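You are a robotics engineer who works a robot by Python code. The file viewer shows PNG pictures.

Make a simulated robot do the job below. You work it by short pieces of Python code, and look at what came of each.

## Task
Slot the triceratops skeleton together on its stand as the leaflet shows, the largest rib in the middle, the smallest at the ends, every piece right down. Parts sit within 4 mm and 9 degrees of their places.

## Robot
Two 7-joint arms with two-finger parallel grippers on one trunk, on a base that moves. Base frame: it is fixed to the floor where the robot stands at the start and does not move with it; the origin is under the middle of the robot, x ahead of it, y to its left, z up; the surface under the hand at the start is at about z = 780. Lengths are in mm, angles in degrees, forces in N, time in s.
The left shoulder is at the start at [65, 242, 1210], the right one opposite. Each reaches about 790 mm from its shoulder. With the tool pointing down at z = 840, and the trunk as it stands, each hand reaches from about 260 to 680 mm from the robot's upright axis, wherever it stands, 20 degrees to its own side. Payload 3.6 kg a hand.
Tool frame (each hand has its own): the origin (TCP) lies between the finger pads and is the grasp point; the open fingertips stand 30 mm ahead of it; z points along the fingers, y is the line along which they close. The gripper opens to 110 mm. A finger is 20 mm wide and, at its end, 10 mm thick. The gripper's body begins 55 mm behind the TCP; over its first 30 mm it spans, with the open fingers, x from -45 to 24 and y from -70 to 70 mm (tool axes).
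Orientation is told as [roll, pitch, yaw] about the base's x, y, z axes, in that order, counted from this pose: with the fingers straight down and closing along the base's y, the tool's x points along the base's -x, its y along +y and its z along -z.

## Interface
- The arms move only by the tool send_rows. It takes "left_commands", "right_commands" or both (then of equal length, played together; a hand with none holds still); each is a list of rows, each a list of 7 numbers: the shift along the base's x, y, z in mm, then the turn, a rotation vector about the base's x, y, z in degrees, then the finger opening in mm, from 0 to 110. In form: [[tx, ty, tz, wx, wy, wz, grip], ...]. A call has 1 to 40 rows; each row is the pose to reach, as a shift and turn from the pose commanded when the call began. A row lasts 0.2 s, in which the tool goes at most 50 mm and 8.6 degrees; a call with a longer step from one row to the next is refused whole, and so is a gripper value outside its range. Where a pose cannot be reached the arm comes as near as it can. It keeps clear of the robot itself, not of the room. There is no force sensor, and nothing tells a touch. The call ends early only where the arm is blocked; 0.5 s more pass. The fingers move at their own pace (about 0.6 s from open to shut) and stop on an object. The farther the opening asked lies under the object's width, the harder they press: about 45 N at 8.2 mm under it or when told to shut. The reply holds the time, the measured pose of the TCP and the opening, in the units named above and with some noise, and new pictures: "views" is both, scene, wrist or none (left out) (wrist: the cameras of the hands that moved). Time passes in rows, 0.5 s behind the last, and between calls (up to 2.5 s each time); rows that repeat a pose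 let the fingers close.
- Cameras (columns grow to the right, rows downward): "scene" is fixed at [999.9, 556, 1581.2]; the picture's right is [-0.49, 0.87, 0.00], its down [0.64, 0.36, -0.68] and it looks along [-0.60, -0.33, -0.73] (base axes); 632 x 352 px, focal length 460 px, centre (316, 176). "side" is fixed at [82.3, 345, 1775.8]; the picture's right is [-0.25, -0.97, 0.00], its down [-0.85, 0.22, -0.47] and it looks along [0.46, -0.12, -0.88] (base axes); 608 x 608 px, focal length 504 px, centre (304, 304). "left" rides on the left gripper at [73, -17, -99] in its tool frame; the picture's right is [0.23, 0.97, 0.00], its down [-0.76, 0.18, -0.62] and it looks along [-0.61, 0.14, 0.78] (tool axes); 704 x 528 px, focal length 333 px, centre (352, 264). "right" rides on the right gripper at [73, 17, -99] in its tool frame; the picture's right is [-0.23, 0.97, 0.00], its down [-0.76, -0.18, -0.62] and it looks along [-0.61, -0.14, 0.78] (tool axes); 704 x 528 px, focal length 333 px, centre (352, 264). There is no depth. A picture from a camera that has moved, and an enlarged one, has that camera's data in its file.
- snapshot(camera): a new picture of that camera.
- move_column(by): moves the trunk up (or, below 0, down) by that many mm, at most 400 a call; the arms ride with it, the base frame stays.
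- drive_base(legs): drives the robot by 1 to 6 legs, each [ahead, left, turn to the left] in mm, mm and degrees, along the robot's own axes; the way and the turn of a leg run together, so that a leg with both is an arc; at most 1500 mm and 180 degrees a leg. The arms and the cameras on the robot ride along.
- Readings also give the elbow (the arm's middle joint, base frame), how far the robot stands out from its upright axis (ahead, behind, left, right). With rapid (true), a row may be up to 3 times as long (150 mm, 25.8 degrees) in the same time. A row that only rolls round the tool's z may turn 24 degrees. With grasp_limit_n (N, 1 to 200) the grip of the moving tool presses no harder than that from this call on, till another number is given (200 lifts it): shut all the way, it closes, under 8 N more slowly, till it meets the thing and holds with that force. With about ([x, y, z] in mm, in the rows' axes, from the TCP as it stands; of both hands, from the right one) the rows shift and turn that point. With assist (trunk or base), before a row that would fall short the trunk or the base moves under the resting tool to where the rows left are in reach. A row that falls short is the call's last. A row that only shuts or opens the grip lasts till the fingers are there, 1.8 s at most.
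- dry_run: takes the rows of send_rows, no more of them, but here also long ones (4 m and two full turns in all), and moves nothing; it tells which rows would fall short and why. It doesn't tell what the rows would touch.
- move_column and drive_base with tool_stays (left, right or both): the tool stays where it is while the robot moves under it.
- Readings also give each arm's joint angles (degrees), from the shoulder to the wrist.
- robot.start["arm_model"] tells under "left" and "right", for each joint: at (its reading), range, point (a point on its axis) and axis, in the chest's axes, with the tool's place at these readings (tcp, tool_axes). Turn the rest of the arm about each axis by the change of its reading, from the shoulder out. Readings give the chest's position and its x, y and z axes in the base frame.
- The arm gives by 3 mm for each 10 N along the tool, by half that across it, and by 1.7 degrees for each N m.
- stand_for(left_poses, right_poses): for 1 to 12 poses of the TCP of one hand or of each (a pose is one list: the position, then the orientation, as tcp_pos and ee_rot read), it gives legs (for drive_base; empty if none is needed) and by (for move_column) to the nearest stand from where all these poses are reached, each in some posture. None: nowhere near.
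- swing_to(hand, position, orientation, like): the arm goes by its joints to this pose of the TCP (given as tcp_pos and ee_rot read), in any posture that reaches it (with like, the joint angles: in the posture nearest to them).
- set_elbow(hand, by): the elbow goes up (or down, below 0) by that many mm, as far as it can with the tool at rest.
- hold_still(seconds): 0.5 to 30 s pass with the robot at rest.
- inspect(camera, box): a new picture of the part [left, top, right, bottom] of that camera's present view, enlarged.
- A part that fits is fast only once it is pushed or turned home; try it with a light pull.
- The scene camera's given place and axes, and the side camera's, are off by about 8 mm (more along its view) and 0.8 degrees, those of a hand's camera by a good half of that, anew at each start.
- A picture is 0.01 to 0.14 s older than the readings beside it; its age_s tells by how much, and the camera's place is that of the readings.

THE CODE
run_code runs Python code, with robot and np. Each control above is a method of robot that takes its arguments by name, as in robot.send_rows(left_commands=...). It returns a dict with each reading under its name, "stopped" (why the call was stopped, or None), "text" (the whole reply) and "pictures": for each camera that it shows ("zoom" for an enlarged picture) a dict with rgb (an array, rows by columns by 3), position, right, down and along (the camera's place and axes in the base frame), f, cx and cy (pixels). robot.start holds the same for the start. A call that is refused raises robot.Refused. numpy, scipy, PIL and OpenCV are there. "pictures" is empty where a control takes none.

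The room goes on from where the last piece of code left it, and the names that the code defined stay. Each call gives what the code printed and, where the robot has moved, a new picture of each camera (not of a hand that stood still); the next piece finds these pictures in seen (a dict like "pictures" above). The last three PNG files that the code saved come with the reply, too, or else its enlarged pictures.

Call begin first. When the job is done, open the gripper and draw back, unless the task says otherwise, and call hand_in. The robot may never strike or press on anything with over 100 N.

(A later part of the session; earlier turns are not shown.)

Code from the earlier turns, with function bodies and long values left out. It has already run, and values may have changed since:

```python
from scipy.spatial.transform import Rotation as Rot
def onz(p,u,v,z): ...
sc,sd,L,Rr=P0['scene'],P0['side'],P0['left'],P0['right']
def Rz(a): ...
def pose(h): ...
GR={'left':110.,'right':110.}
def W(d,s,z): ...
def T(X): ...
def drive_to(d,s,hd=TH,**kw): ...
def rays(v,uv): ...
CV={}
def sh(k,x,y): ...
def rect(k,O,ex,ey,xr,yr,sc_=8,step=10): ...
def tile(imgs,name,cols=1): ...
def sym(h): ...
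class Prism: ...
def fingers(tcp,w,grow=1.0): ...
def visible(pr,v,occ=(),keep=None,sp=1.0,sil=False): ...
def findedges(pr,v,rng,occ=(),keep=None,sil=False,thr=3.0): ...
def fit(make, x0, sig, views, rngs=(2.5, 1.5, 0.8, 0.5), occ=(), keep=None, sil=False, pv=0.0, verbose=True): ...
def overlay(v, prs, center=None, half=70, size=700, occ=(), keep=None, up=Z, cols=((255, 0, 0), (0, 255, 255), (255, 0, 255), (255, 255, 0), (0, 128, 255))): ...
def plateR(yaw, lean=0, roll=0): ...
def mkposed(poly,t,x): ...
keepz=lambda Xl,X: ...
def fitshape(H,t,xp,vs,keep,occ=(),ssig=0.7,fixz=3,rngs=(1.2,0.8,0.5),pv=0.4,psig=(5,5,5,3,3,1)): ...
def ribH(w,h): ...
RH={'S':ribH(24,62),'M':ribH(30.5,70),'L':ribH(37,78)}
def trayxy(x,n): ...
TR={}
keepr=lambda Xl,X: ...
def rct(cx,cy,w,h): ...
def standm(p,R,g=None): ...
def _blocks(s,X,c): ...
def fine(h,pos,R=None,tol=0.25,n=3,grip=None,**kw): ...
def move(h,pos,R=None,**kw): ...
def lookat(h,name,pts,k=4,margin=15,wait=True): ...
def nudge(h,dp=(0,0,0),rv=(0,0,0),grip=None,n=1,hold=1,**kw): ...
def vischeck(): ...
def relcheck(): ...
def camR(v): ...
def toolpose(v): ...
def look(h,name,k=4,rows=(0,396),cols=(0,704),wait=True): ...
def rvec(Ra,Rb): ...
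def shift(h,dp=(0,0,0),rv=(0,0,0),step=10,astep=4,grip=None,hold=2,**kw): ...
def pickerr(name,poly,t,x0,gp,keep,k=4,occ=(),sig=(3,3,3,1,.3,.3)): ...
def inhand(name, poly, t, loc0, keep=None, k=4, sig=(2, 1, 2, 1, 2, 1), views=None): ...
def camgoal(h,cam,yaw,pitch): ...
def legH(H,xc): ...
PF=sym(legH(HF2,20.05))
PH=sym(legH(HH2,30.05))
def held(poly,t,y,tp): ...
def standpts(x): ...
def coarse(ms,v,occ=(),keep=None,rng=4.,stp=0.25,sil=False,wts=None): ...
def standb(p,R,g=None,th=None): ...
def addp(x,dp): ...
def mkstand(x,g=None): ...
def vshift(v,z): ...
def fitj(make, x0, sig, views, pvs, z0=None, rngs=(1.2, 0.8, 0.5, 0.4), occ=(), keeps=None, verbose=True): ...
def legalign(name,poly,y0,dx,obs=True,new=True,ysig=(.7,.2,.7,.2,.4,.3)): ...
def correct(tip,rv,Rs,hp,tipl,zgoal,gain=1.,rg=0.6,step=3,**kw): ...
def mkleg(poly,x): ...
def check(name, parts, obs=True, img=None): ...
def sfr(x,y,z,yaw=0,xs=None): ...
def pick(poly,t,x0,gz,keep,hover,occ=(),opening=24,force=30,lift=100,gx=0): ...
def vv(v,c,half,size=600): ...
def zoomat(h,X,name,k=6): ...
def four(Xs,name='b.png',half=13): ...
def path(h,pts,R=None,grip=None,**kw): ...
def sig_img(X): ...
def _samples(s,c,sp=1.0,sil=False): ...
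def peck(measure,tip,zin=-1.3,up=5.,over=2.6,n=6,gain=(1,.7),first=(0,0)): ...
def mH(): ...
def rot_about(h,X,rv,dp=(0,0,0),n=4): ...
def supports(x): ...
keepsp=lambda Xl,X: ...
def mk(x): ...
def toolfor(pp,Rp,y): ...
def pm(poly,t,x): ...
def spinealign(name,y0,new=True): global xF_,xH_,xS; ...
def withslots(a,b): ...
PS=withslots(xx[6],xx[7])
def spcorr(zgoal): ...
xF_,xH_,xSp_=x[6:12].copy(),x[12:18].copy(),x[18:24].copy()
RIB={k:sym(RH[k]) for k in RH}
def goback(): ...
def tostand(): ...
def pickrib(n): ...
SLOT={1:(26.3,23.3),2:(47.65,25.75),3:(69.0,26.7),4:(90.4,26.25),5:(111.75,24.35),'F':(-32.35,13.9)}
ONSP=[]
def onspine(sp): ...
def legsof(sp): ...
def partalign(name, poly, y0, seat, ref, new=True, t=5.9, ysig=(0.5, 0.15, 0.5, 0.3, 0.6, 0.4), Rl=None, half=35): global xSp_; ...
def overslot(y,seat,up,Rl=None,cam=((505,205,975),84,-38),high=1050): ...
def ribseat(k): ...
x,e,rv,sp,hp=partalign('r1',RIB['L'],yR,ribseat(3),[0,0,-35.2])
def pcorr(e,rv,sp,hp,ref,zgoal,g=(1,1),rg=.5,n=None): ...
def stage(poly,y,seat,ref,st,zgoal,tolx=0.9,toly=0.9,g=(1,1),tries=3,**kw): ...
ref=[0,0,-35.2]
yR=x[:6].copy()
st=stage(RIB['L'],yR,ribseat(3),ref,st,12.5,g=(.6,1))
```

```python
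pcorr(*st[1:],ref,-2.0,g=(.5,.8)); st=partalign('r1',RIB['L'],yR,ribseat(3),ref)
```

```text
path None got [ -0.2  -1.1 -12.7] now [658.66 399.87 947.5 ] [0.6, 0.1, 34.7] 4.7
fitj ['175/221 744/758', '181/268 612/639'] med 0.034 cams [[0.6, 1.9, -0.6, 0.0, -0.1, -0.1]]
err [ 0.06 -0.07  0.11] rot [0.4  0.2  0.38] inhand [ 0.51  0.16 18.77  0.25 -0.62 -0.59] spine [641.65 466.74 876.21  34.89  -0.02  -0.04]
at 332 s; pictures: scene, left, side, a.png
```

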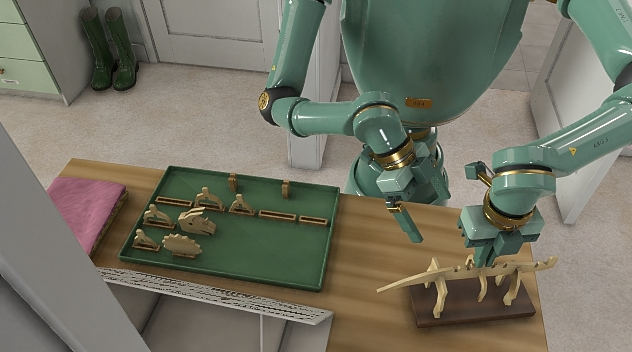

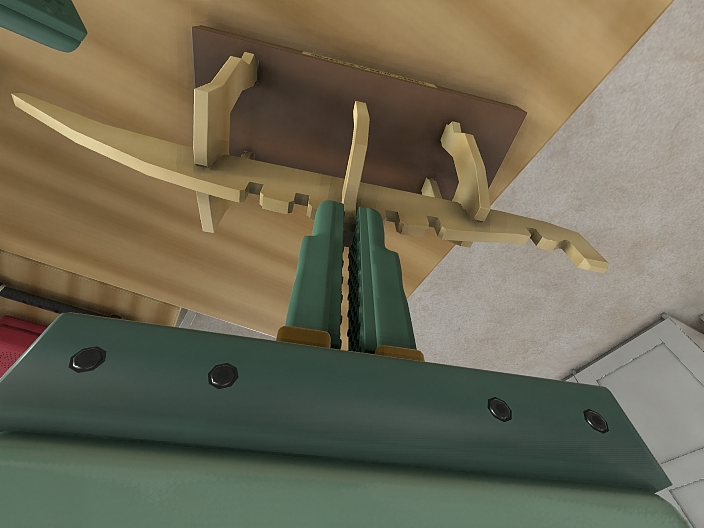

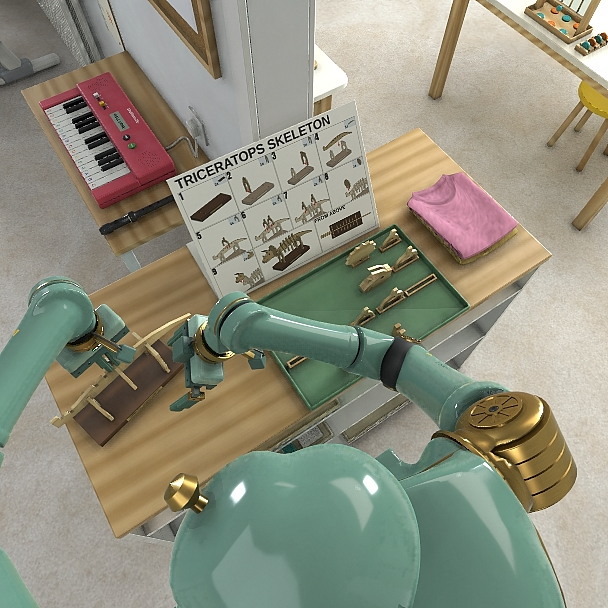

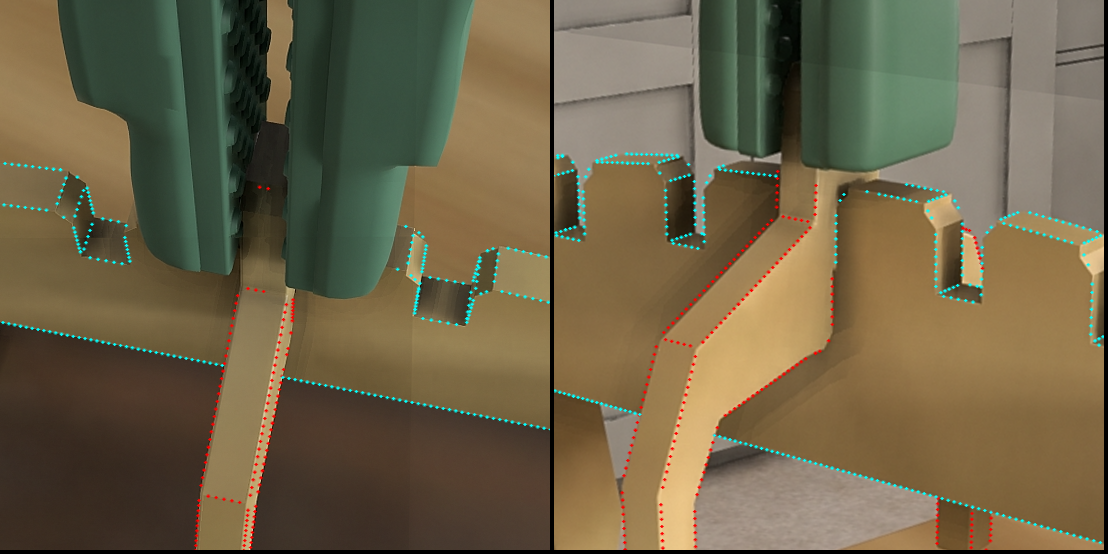

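```python
def release(opening=10,up=1.6):
    path('left',[(0,0,up/2),(0,0,up),(0,0,up)])
    shift('left',grip=opening,hold=4)
    shift('left',[0,0,20],step=4); shift('left',[0,0,25],step=12,grip=20)
def placed(name,poly,seat,t=5.9,Rl=None,half=45,keep=None):
    global xSp_
    Rl=Rz(90) if Rl is None else Rl; sp0=pm(PS,5.9,xSp_); pts=sp0.w([[-70,0,-10],[-70,0,65],[150,0,-10],[150,0,65],[seat[0],-40,-30],[seat[0],40,0]])
    v=lookat('left','q',pts); vr=lookat('right','qr',pts,wait=False); vr['occ']=fingers(toolpose(v),GR['left'])
    def mk(x):
        sp=pm(PS,5.9,x[6:12]); return [Prism(poly,t,sp.w(np.array(seat)+x[:3]),sp.R@Rot.from_rotvec(x[3:6],degrees=True).as_matrix()@Rl),sp]
    oc=lambda sp:legsof(sp)+onspine(sp); x0=np.r_[np.zeros(6),xSp_]; ms=mk(x0)
    s1=coarse(ms,v,occ=oc(ms[1]),rng=3.5,keep=keepsp); x1=np.r_[np.zeros(6),addp(xSp_,s1)]; ms=mk(x1); s2=coarse(ms,vr,occ=oc(ms[1]),rng=4,keep=keepsp)
    x,vs=fitj(mk,x1,np.r_[2,2,2,3,3,3,1.5,1.5,1.5,.5,.4,.2],[v,vr],[None,(1.5,.25)],z0=np.r_[x1,np.zeros(6),-s2,0,0,0],rngs=(2.5,1.5,.8,.5,.4),keeps=[keep,keepsp],occ=oc(ms[1]))
    m,sp=mk(x); print('PLACED',name,'offset',x[:3],'rot',x[3:6],'spine',x[6:])
    ONSP.append((poly,t,sp.l(m.p),sp.R.T@m.R,name)); xSp_[:4]=0.6*xSp_[:4]+0.4*x[6:10]; xSp_[4:]=0
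    tile([overlay(v_,[m,sp],m.w([0,0,-25]),half,450,keep=keepsp,occ=oc(sp)[:-1]) for v_ in vs],'b.png',2)
release(); placed('L',RIB['L'],ribseat(3))
goback(); yR=pickrib('M1')
```

```text
path None got [-0.8  1.   0.1] now [658.24 401.08 947.6 ] [0.6, 0.2, 34.7] 4.7
left cmd [0. 0. 0.] got [ 0.44  0.06 -0.5 ] now [658.68 401.14 947.1 ] [0.6, 0.2, 34.7] w 9.7
left cmd [ 0.  0. 20.] got [ 0.45 -1.12 19.8 ] now [659.14 400.02 966.9 ] [0.6, 0.2, 34.7] w 9.7
left cmd [ 0.  0. 25.] got [-1.14 -0.23 25.1 ] now [657.99 399.79 992.  ] [0.6, 0.2, 34.7] w 19.8
fitj ['362/440 836/869', '231/322 632/661'] med 0.037 cams [[-0.3, 2.1, 0.1, -0.0, 0.0, -0.0]]
PLACED L offset [ 0.26 -0.65  0.3 ] rot [0.58 0.17 0.38] spine [640.3  467.88 876.76  34.94   0.03   0.02]
base [ 103.04 -229.67    0.  ] 20.3 None L [ 572.15  -81.99 1030.5 ] [-0.4, 0.1, -70.5] R [ 485.14 -573.65 1059.5 ]
fit n ['246/265'] med 0.062 
part [ 517.4  -149.78  852.16   18.67    0.07    0.14] need [  0.58  -0.37 -31.34] [ 0.02 -0.   -0.06]
left cmd [  0.58  -0.37 -24.34] got [ -0.38   0.13 -23.3 ] now [ 516.94 -149.53  880.1 ] [-0.3, 0.2, -71.3] w 21.9
fit n ['242/261'] med 0.056 
part [ 517.08 -149.71  851.85   18.72    0.11    0.17] need [-0.55  0.23 -7.1 ] [ 0.05 -0.19  0.01]
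left cmd [-0.55  0.23 -7.1 ] got [ 0.58 -1.05 -7.6 ] now [ 517.48 -150.68  872.5 ] [0.0, 0.2, -71.4] w 13.6
left cmd [0. 0. 0.] got [1.27 2.1  0.7 ] now [ 518.76 -148.59  873.2 ] [0.0, 0.3, -71.4] w 5.0
left cmd [ 0.  0. 25.] got [-0.67 -2.2  23.9 ] now [ 518.08 -150.79  897.1 ] [-0.1, 0.2, -71.4] w 5.0
left cmd [ 0.  0. 75.] got [ 1.7   1.52 75.7 ] now [ 519.79 -149.27  972.8 ] [-0.1, 0.3, -71.4] w 5.0
fit n ['157/173'] med 0.035 
in hand [-0.18  0.16 19.53  0.44 -0.52 -0.11] [0.43 0.14 0.6  0.21 0.41 0.34]
at 359 s; pictures: scene, right, left, side, b.png, a.png
```

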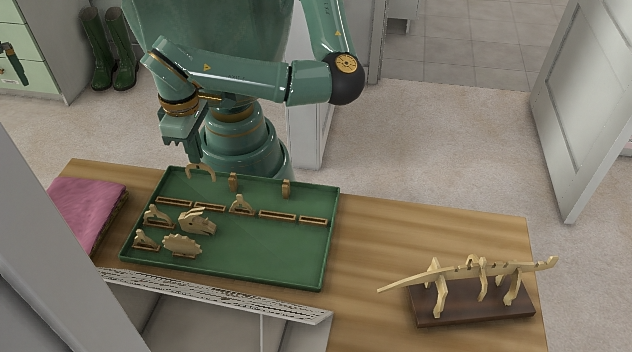

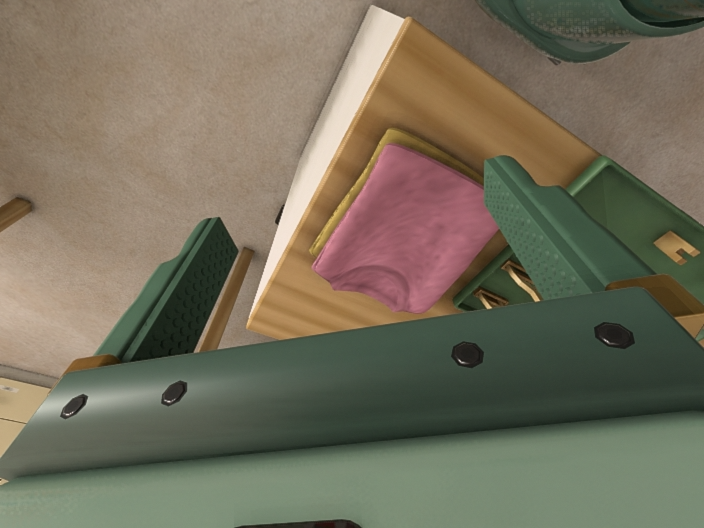

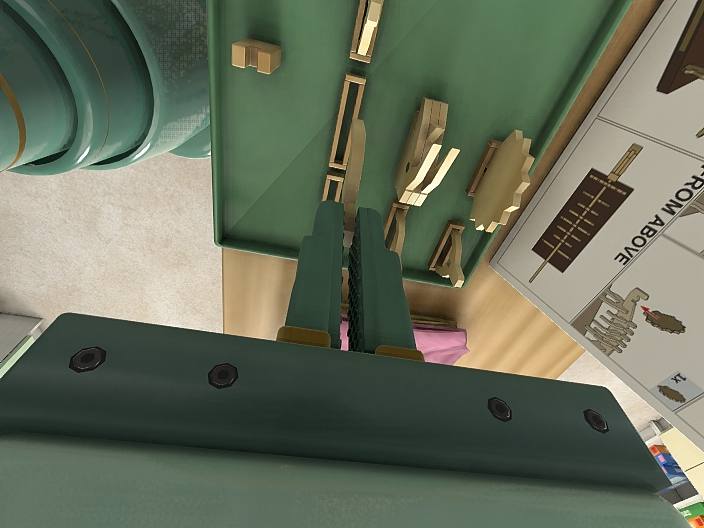

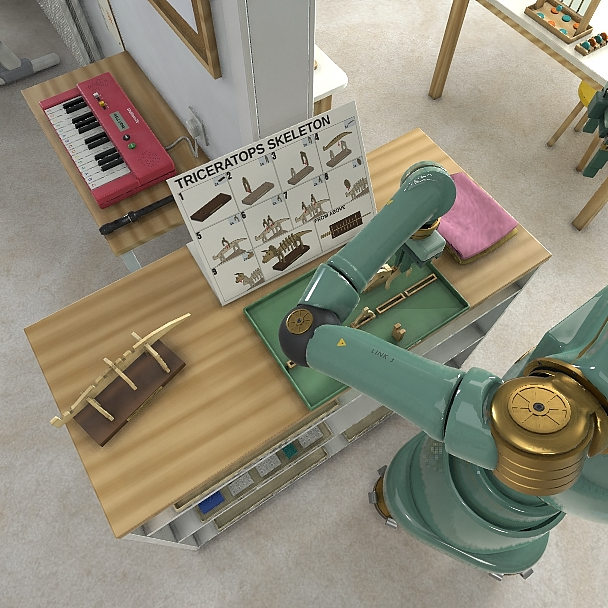

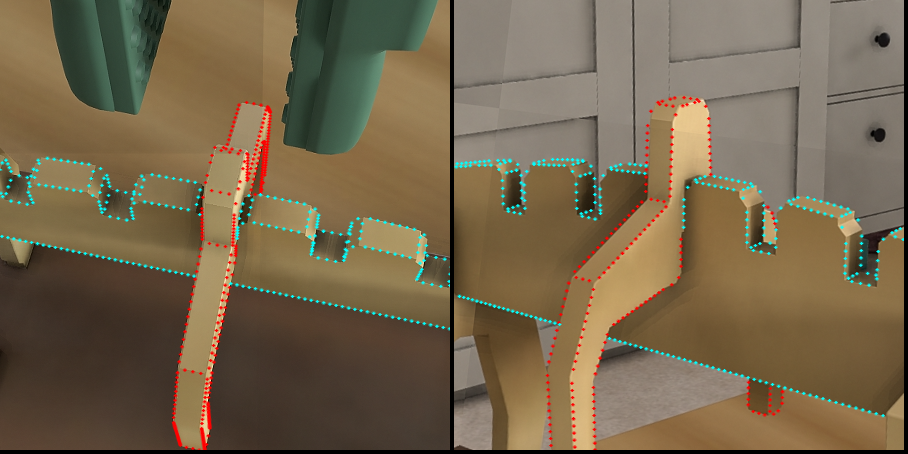

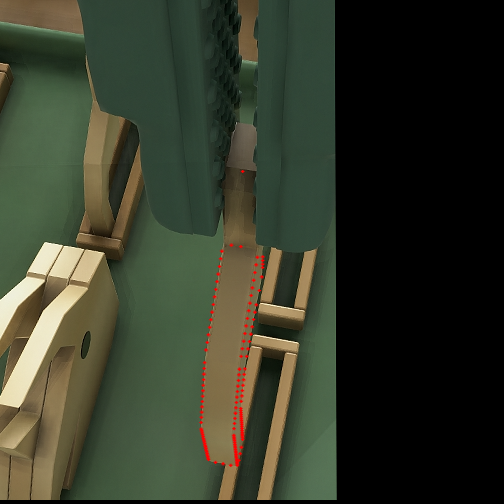

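```python
def ribdown(sz,k,y):
    seat=ribseat(k); poly=RIB[sz]
    tostand(); overslot(y,seat,30)
    st=partalign('r1',poly,y,seat,ref); y=st[0][:6].copy()
    assert np.abs(st[1][:2]).max()<4
    st=stage(poly,y,seat,ref,st,23)
    st=stage(poly,y,seat,ref,st,12.5,g=(.6,1))
    pcorr(*st[1:],ref,-2.0,g=(.5,.8)); st=partalign('r1',poly,y,seat,ref); return st
st=ribdown('M',2,yR)
```

```text
base [ 99.9 281.5   0. ] 19.4 None L [ 568.35  424.95 1028.2 ] [0.0, -0.1, -72.2] R [ 477.56  -66.   1059.7 ]
left [474.7 615.7 977.2] [ 0.3  0.7 35. ] w 5.0 err [-0.5   0.38  0.6 ] [-0.22  0.07  0.12] q [90.4, 25.5, -87.9, 78.0, 119.1, -107.7, 102.5]
fitj ['155/173 764/796', '199/247 571/603'] med 0.034 cams [[-1.1, 1.4, -1.3, -0.0, 0.2, -0.0]]
err [-0.96  0.03 29.89] rot [-0.11 -0.07  0.48] inhand [-0.01  0.23 19.36  0.49 -0.55 -0.27] spine [639.87 467.19 876.18  34.86  -0.01   0.01]
path None got [ 0.1 -0.8 -7.4] now [652.6 420.8 969.9] [0.6, 0.7, 34.6] 5.0
fitj ['161/173 756/782', '196/235 548/580'] med 0.033 cams [[-0.2, 1.8, -1.6, -0.0, 0.2, 0.0]]
err [ 0.06 -0.07 23.04] rot [-0.18 -0.06 -0.  ] inhand [ 0.04  0.23 19.28  0.5  -0.53 -0.28] spine [640.55 467.49 875.89  34.96   0.03  -0.01]
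path None got [  0.2   0.5 -10.5] now [652.86 421.23 959.5 ] [0.5, 0.7, 34.6] 5.0
fitj ['163/173 740/757', '170/203 550/581'] med 0.031 cams [[-1.1, 2.2, -1.5, 0.0, 0.2, 0.0]]
err [ 0.28  0.24 12.55] rot [-0.16 -0.03 -0.07] inhand [ 0.03  0.19 19.2   0.48 -0.55 -0.22] spine [639.95 468.11 876.27  34.89  -0.02   0.03]
path None got [  0.3  -0.3 -12.3] now [653.04 420.85 947.3 ] [0.3, 0.5, 34.7] 5.0
fitj ['168/174 693/716', '158/204 541/586'] med 0.031 cams [[-0.4, 1.2, -0.8, -0.0, -0.0, 0.0]]
err [-0.29  0.09 -0.52] rot [-0.42 -0.02 -0.08] inhand [-0.11  0.19 19.7   0.43 -0.36 -0.28] spine [640.25 466.71 876.84  35.04  -0.32  -0.13]
at 382 s; pictures: scene, right, left, side, a.png
```

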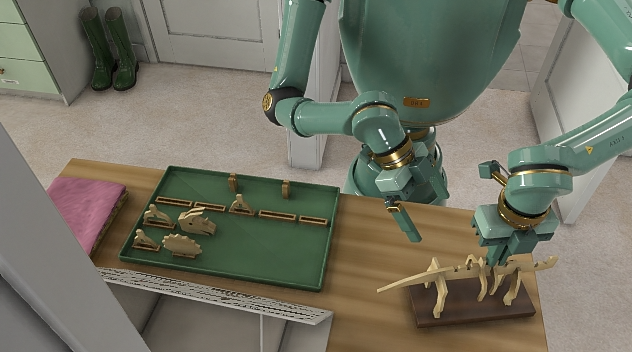

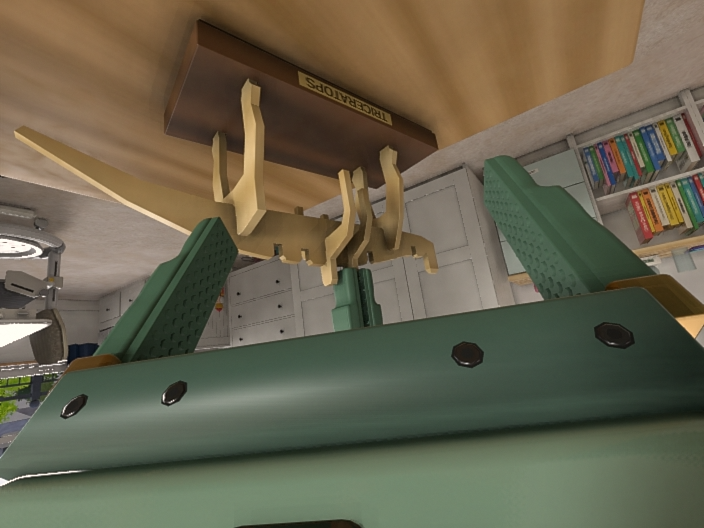

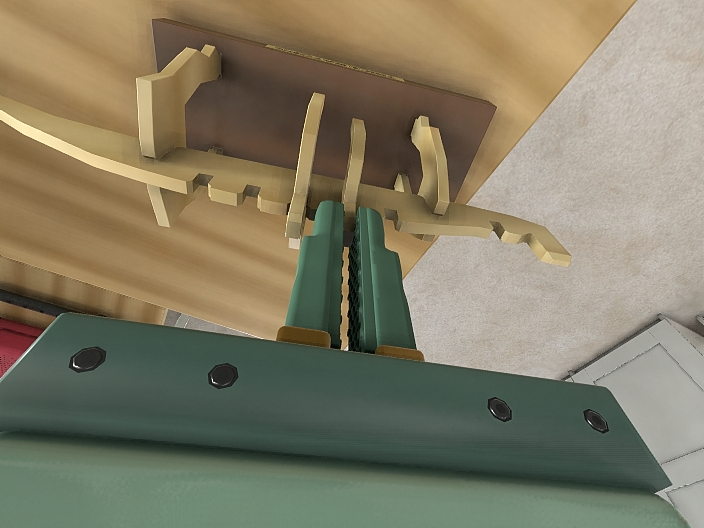

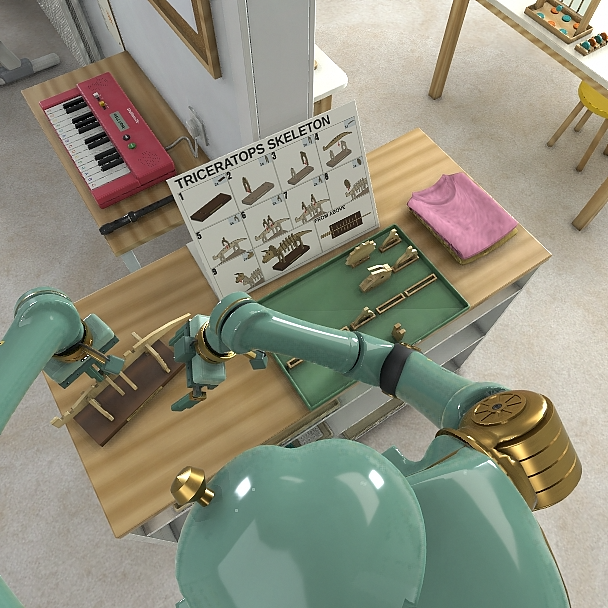

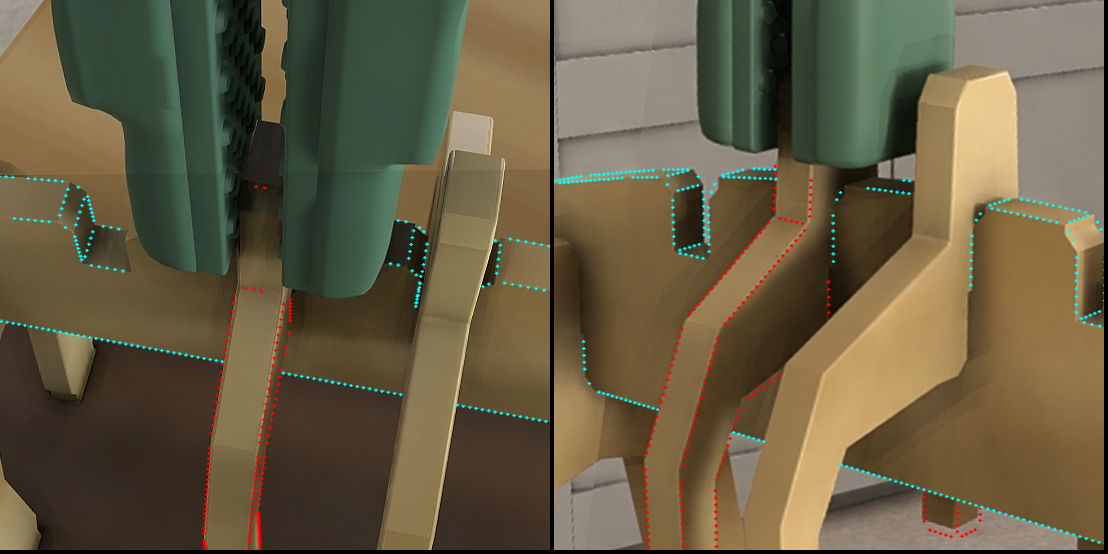

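```python
release(); placed('M1',RIB['M'],ribseat(2))
goback(); yR=pickrib('M2')
```

```text
path None got [-0.1 -0.3  0.1] now [652.81 420.51 947.4 ] [0.3, 0.6, 34.7] 5.0
left cmd [0. 0. 0.] got [ 0.38 -0.13 -0.6 ] now [653.19 420.37 946.8 ] [0.6, 0.8, 34.5] w 9.6
left cmd [ 0.  0. 20.] got [-1.58  1.52 18.1 ] now [651.6  421.89 964.9 ] [0.6, 0.8, 34.5] w 9.6
left cmd [ 0.  0. 25.] got [ 0.54  0.34 26.6 ] now [652.15 422.23 991.5 ] [0.6, 0.8, 34.5] w 19.9
fitj ['327/347 831/860', '198/251 582/612'] med 0.034 cams [[-2.0, 2.3, -0.7, 0.0, 0.1, 0.0]]
PLACED M1 offset [-0.34  0.24 -0.42] rot [-0.14 -0.03  0.03] spine [638.89 468.53 877.08  34.98  -0.01   0.01]
base [ 102.77 -227.45    0.  ] 19.2 None L [ 571.9   -78.51 1029.4 ] [0.3, -0.2, -71.2] R [ 480.55 -568.63 1061.5 ]
fit n ['250/265'] med 0.062 
part [ 580.35 -241.9   852.49   18.65    0.13    0.21] need [ -0.53  -0.62 -32.18] [ 0.2   0.26 -0.24]
left cmd [ -0.53  -0.62 -25.18] got [  1.1   -0.18 -24.6 ] now [ 581.69 -242.59  880.  ] [-0.4, 0.3, -71.4] w 21.6
fit n ['255/263'] med 0.054 
part [ 580.4  -242.34  852.89   18.7     0.18    0.28] need [ 0.22 -0.02 -7.31] [ 0.03 -0.16  0.13]
left cmd [ 0.22 -0.02 -7.31] got [ 1.4  -1.13 -7.8 ] now [ 583.09 -243.72  872.4 ] [-0.3, 0.4, -71.4] w 13.7
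left cmd [0. 0. 0.] got [-2.43  0.33 -1.1 ] now [ 580.66 -243.39  871.3 ] [0.0, 0.5, -71.4] w 4.9
left cmd [ 0.  0. 25.] got [ 0.47  1.64 25.8 ] now [ 581.13 -241.75  897.1 ] [-0.1, 0.5, -71.5] w 4.9
left cmd [ 0.  0. 75.] got [ 1.13 -0.72 74.1 ] now [ 582.26 -242.47  971.2 ] [-0.1, 0.5, -71.4] w 4.9
fit n ['157/173'] med 0.049 
in hand [-0.22  0.22 19.43  0.32 -0.42 -0.  ] [0.45 0.14 0.61 0.21 0.43 0.35]
at 410 s; pictures: scene, right, left, side, b.png, a.png
```

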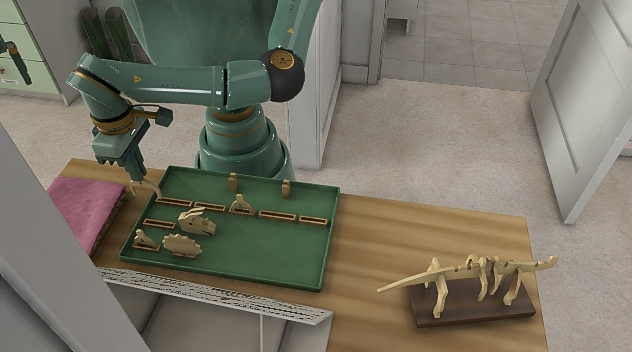

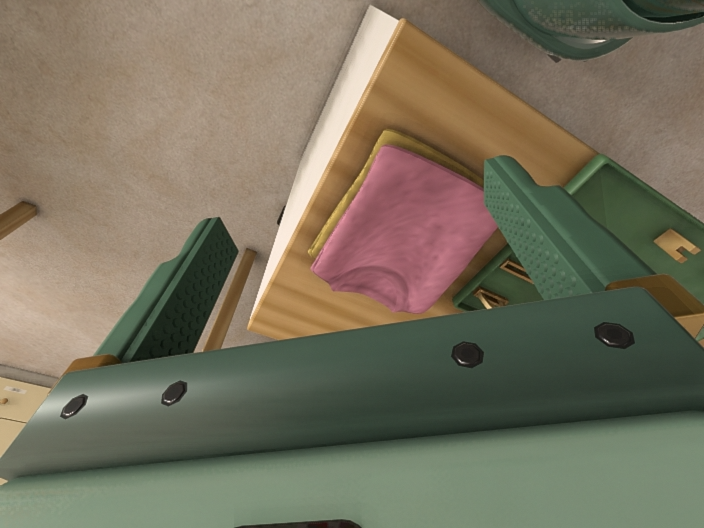

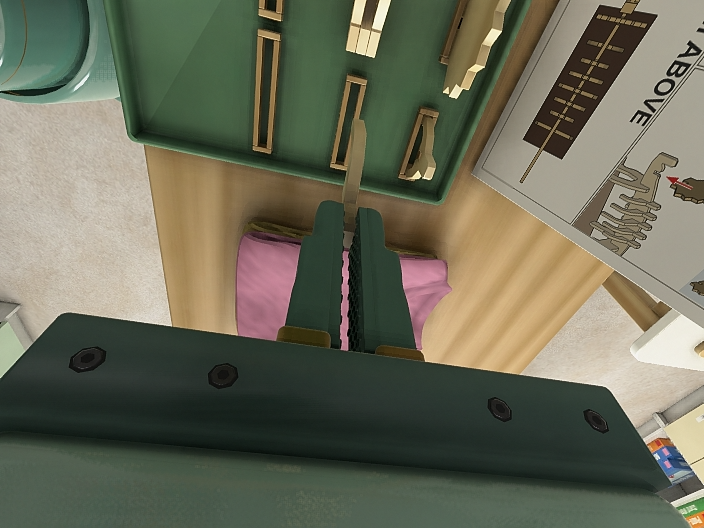

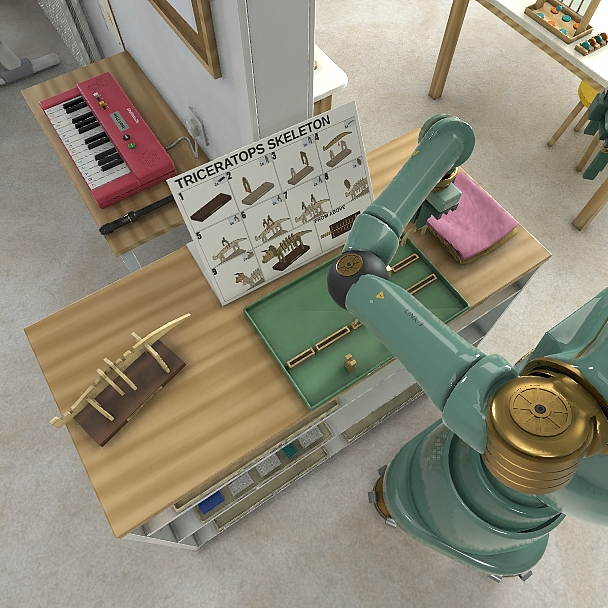

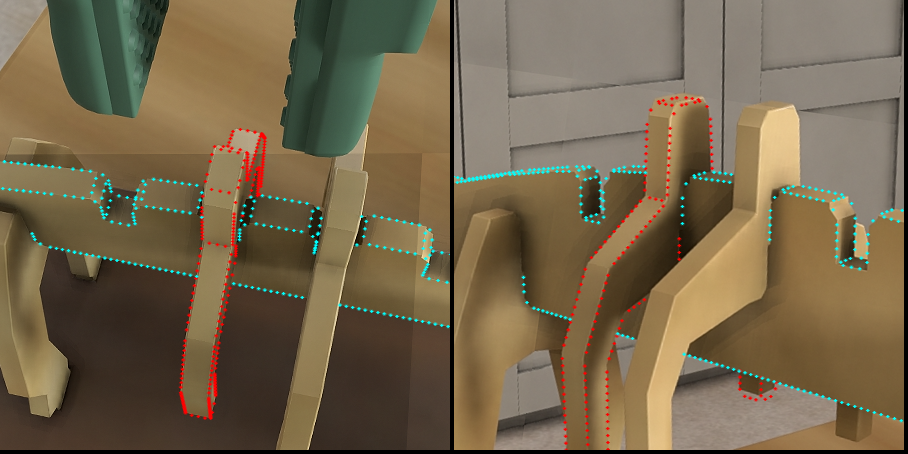

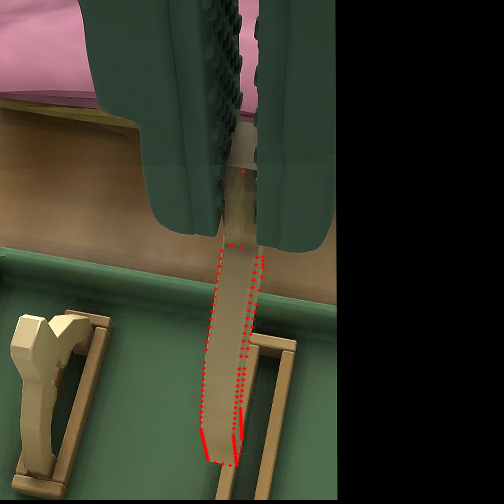

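```python
for k,(w,h) in dict(S=(24,61),M=(30.5,69),L=(37,77)).items(): RH[k]=ribH(w,h); RIB[k]=sym(RH[k])
st=ribdown('M',4,yR)
```

```text
base [ 97.05 285.16   0.  ] 19.4 None L [ 564.39  429.65 1030.1 ] [0.0, 0.6, -71.5] R [ 474.21  -59.29 1060.  ]
left [499.  580.7 976.5] [ 0.3  0.4 34.9] w 4.9 err [ 0.08  0.34 -0.92] [-0.   -0.03 -0.08] q [93.1, 17.2, -92.1, 69.4, 120.5, -104.0, 100.4]
fitj ['158/170 699/721', '267/285 559/588'] med 0.039 cams [[-0.1, 0.9, 0.3, 0.1, 0.1, 0.0]]
err [-2.12  0.46 29.94] rot [-0.09  0.28  0.28] inhand [ 0.13  0.27 18.34  0.46 -0.3  -0.36] spine [639.67 466.88 875.84  34.93   0.03   0.11]
path None got [ 1.7 -1.8 -6.3] now [664.94 378.97 970.2 ] [0.9, 0.5, 34.9] 4.9
fitj ['150/170 678/697', '237/279 543/567'] med 0.037 cams [[0.1, 1.0, 0.8, 0.0, 0.0, 0.1]]
err [ 0.84 -0.52 24.04] rot [-0.04  0.22  0.27] inhand [ 0.29  0.33 18.15  0.57 -0.37 -0.35] spine [639.63 467.07 876.19  34.98   0.04   0.04]
path None got [ -0.8  -0.6 -11.1] now [663.9  378.71 959.1 ] [1.0, 0.5, 34.9] 4.9
fitj ['147/170 630/654', '189/218 537/566'] med 0.036 cams [[-0.1, 0.4, 0.8, 0.1, -0.0, 0.1]]
err [ 0.28 -0.02 12.49] rot [-0.17  0.27  0.34] inhand [ 0.17  0.3  18.24  0.53 -0.24 -0.37] spine [639.44 466.69 876.55  34.94  -0.03   0.05]
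path None got [  0.1   0.8 -13.4] now [664.26 379.43 945.9 ] [0.7, 0.3, 35.0] 4.9
fitj ['152/170 615/637', '147/194 501/535'] med 0.033 cams [[0.4, 1.2, -0.2, 0.1, 0.0, -0.0]]
err [-0.07 -0.02 -0.04] rot [-0.28  0.35  0.56] inhand [ 0.25  0.27 18.08  0.42 -0.3  -0.59] spine [640.34 466.48 875.49  34.87  -0.33   0.1 ]
at 433 s; pictures: scene, right, left, side, a.png
```

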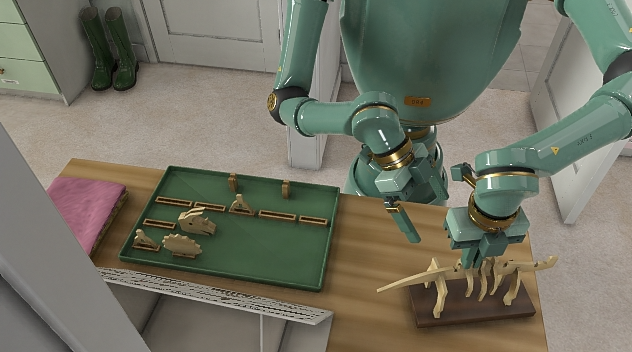

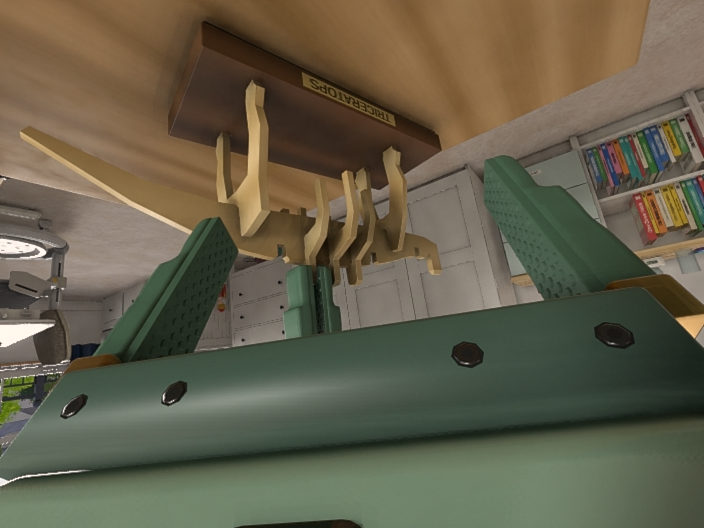

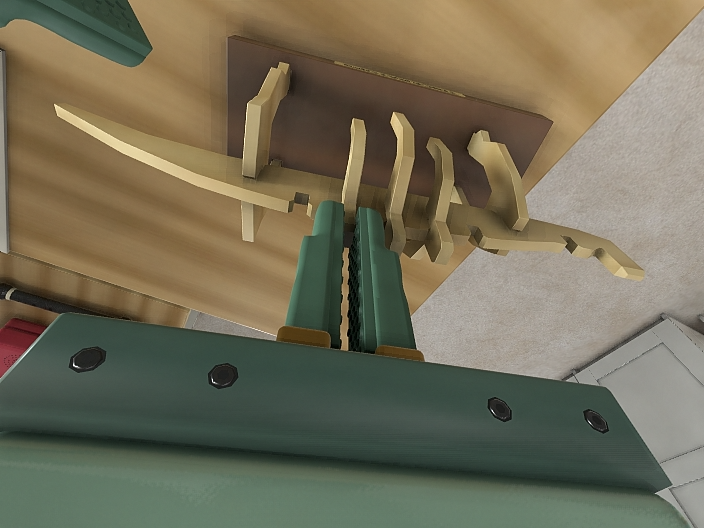

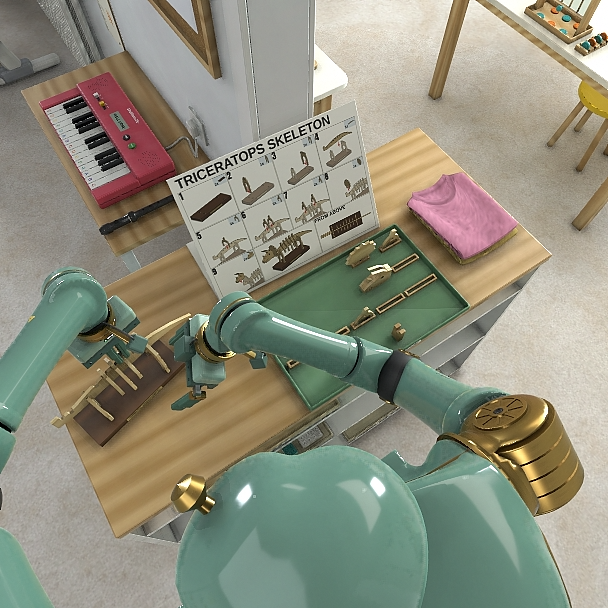

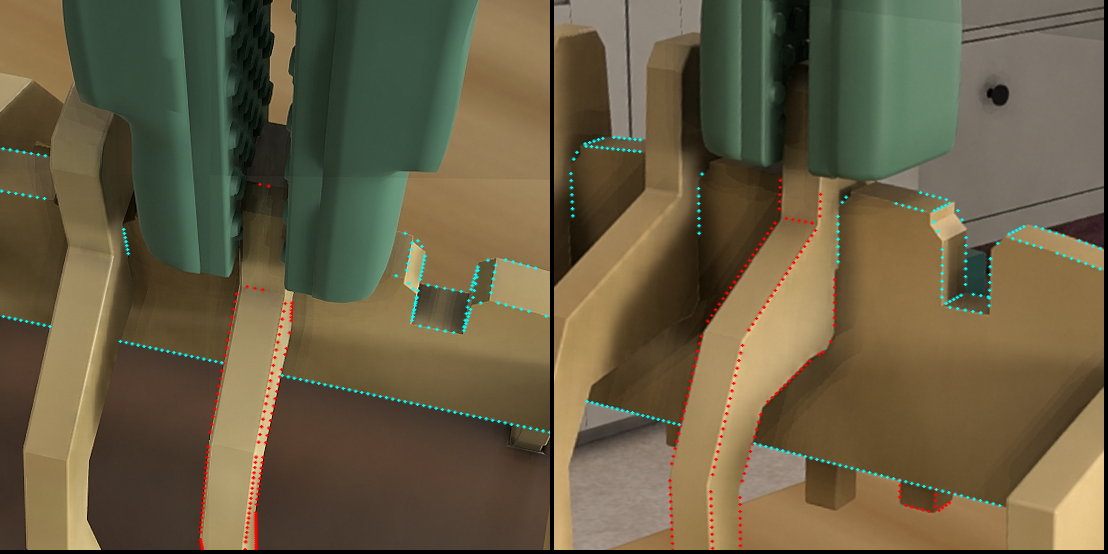

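```python
release(); placed('M2',RIB['M'],ribseat(4))
def pickrib(n,gz=20.7):
    poly=RIB[n[0]]
    move('left',W(*TR[n][:2],1000),quiet=True)
    pick(poly,5.9,TR[n],gz,keepr,32,lift=100,opening=22)
    y,pr=inhand('h1',poly,5.9,[0,.2,gz-.5,0,0,0],sig=(.7,.3,.7,.5,1,.5))
    tile([overlay('h1',pr,half=45,size=400)],'a.png'); return y
goback(); yR=pickrib('S1')
```

```text
path None got [-0.5  0.5  0.1] now [663.95 380.07 946.  ] [0.8, 0.4, 35.0] 4.9
left cmd [0. 0. 0.] got [-0.85 -0.02 -0.4 ] now [663.1  380.05 945.6 ] [0.8, 0.4, 35.0] w 9.7
left cmd [ 0.  0. 20.] got [ 1.73 -1.99 19.3 ] now [664.83 378.06 964.9 ] [0.8, 0.3, 34.8] w 9.7
left cmd [ 0.  0. 25.] got [-1.4  -0.35 25.2 ] now [663.43 377.71 990.1 ] [0.8, 0.3, 34.8] w 19.5
fitj ['315/343 707/744', '199/250 532/568'] med 0.037 cams [[1.6, 0.9, 1.4, 0.1, -0.0, 0.1]]
PLACED M2 offset [ 0.01 -0.13  0.07] rot [-0.09 -0.12  0.45] spine [640.93 466.52 876.99  35.     0.04   0.05]
base [  95.99 -238.21    0.  ] 19.1 None L [ 571.09  -94.56 1032.  ] [0.0, 0.1, -71.6] R [ 477.54 -582.84 1059.4 ]
fit n ['183/199'] med 0.062 
part [518.16 -74.36 844.54  18.84   0.04   0.02] need [ -1.02   0.15 -29.64] [0.11 0.02 0.33]
left cmd [ -1.02   0.15 -22.64] got [ -0.11  -0.6  -22.8 ] now [519.33 -75.06 872.7 ] [-0.1, 0.0, -71.3] w 21.8
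fit n ['185/194'] med 0.066 
part [518.47 -73.54 843.7   18.66   0.01   0.05] need [ 0.86 -0.29 -8.22] [ 0.08  0.03 -0.08]
left cmd [ 0.86 -0.29 -8.22] got [-0.53  0.61 -6.6 ] now [518.87 -74.58 866.3 ] [-0.1, 0.0, -71.3] w 13.8
left cmd [0. 0. 0.] got [ 0.09 -0.35 -0.4 ] now [518.95 -74.93 865.9 ] [-0.1, 0.0, -71.3] w 4.7
left cmd [ 0.  0. 25.] got [ 1.   -0.78 21.7 ] now [519.95 -75.71 887.6 ] [-0.1, 0.0, -71.3] w 4.7
left cmd [ 0.  0. 75.] got [-2.44 -0.3  76.9 ] now [517.51 -76.01 964.5 ] [-0.1, 0.0, -71.3] w 4.7
fit n ['120/132'] med 0.044 
in hand [ 0.05  0.16 20.22  0.37  0.25 -0.15] [0.51 0.16 0.64 0.25 0.62 0.41]
at 460 s; pictures: scene, right, left, side, b.png, a.png
```

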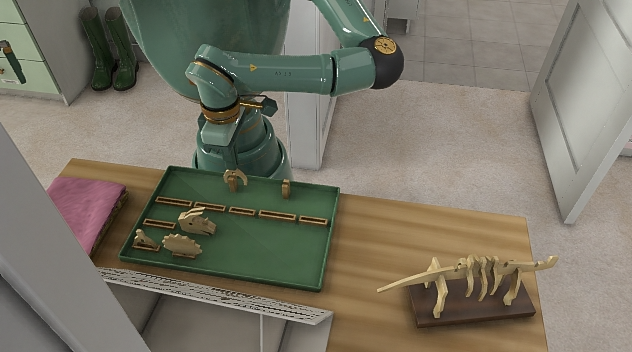

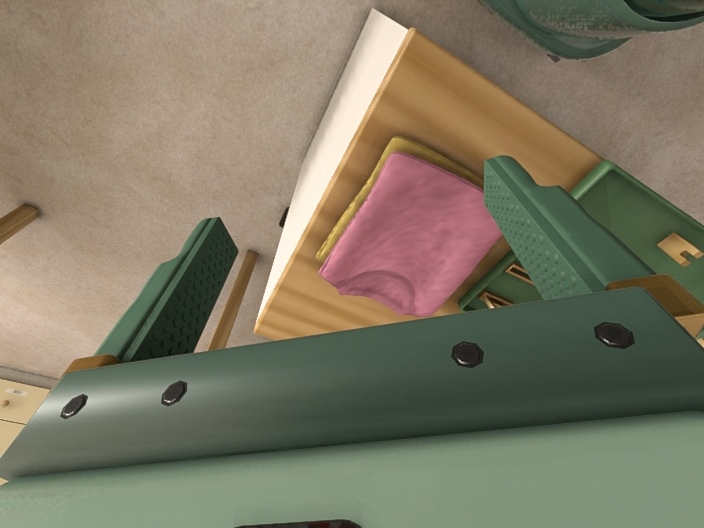

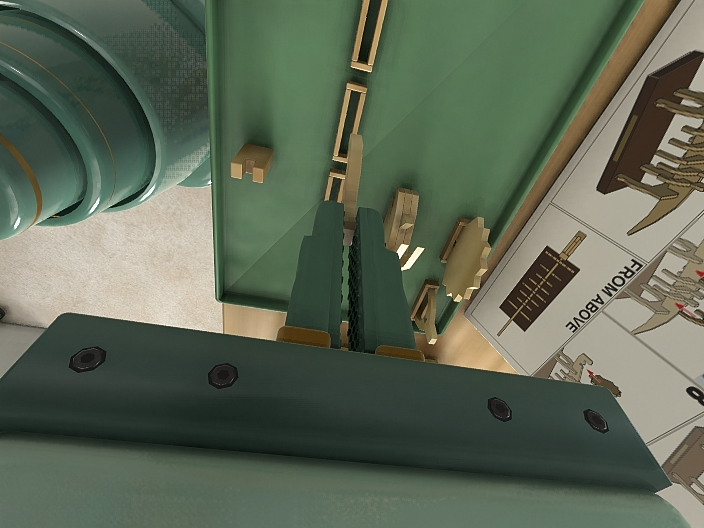

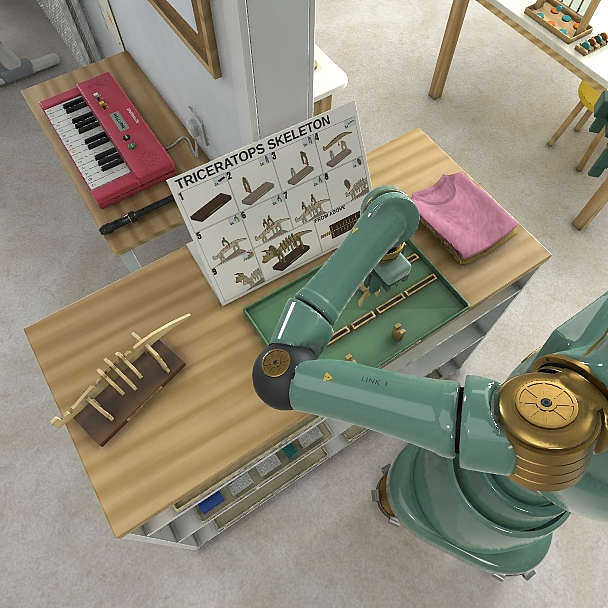

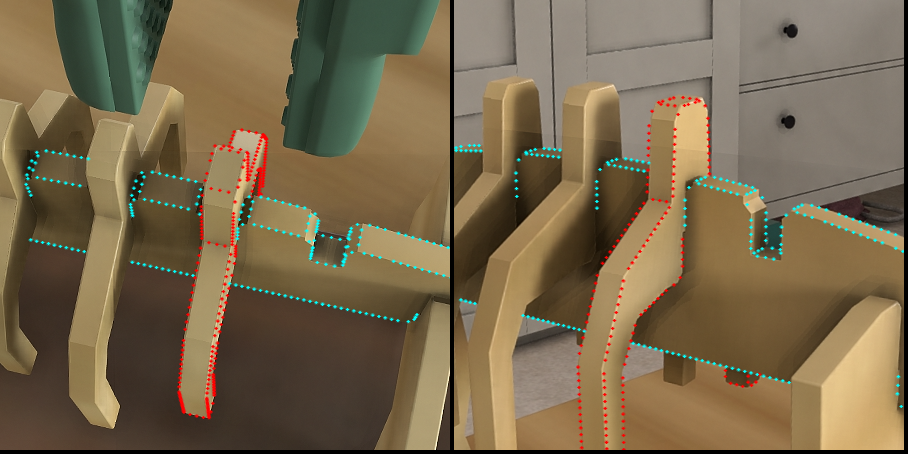

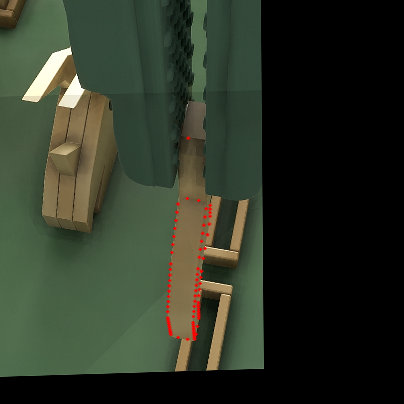

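```python
st=ribdown('S',1,yR)
```

```text
base [103.92 278.48   0.  ] 18.8 None L [ 579.06  436.02 1030.  ] [-0.1, 0.0, -71.6] R [ 481.47  -66.64 1060.1 ]
left [461.5 632.7 976.9] [ 0.7 -0.4 34.8] w 4.7 err [-1.27  0.18  1.42] [ 0.36  0.06 -0.04] q [94.1, 31.0, -93.7, 84.1, 119.2, -102.5, 101.4]
fitj ['121/132 693/715', '176/198 502/541'] med 0.035 cams [[-0.8, 1.3, -0.6, -0.0, 0.1, 0.3]]
err [-1.09  0.28 31.77] rot [0.19 0.17 0.25] inhand [ 0.53  0.22 19.48  0.46  0.22 -0.35] spine [638.6  467.36 875.56  35.05  -0.03  -0.03]
path None got [ 2.2 -0.7 -8.5] now [647.91 441.12 968.3 ] [0.7, -0.4, 34.8] 4.7
fitj ['127/132 688/721', '172/188 503/538'] med 0.034 cams [[0.0, 1.2, 0.2, 0.0, 0.0, 0.1]]
err [ 0.32  0.93 23.96] rot [0.32 0.16 0.35] inhand [ 0.67  0.24 19.36  0.47  0.08 -0.45] spine [640.14 466.84 876.74  34.93  -0.05   0.01]
path None got [-1.7  0.1 -2.6] now [646.34 441.79 966.  ] [0.7, -0.4, 34.8] 4.7
fitj ['125/132 671/707', '164/187 498/533'] med 0.034 cams [[-0.5, 1.4, -0.6, -0.0, 0.1, 0.1]]
err [-0.67  0.11 22.88] rot [0.33 0.19 0.39] inhand [ 0.66  0.23 19.32  0.45  0.08 -0.48] spine [639.69 467.08 875.77  34.9   -0.08  -0.02]
path None got [-1.1 -0.3 -9.4] now [645.3  441.84 956.7 ] [0.7, -0.4, 34.8] 4.7
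fitj ['131/132 637/672', '141/160 472/522'] med 0.029 cams [[-1.3, 1.6, -0.8, -0.0, 0.1, 0.2]]
err [-0.1  -0.21 12.11] rot [0.24 0.23 0.31] inhand [ 0.62  0.19 19.29  0.43  0.16 -0.4 ] spine [638.36 467.7  875.57  35.01  -0.06   0.01]
path None got [  1.7   0.1 -12.1] now [646.94 441.36 944.8 ] [0.6, -0.5, 34.8] 4.7
fitj ['131/132 621/657', '133/138 464/509'] med 0.03 cams [[-1.0, 0.3, -0.4, -0.0, 0.1, 0.1]]
err [ 0.06  0.   -0.25] rot [-0.25  0.22  0.13] inhand [ 0.37  0.19 19.52  0.43  0.37 -0.3 ] spine [638.59 465.81 875.8   35.03  -0.39  -0.08]
at 484 s; pictures: scene, right, left, side, a.png
```

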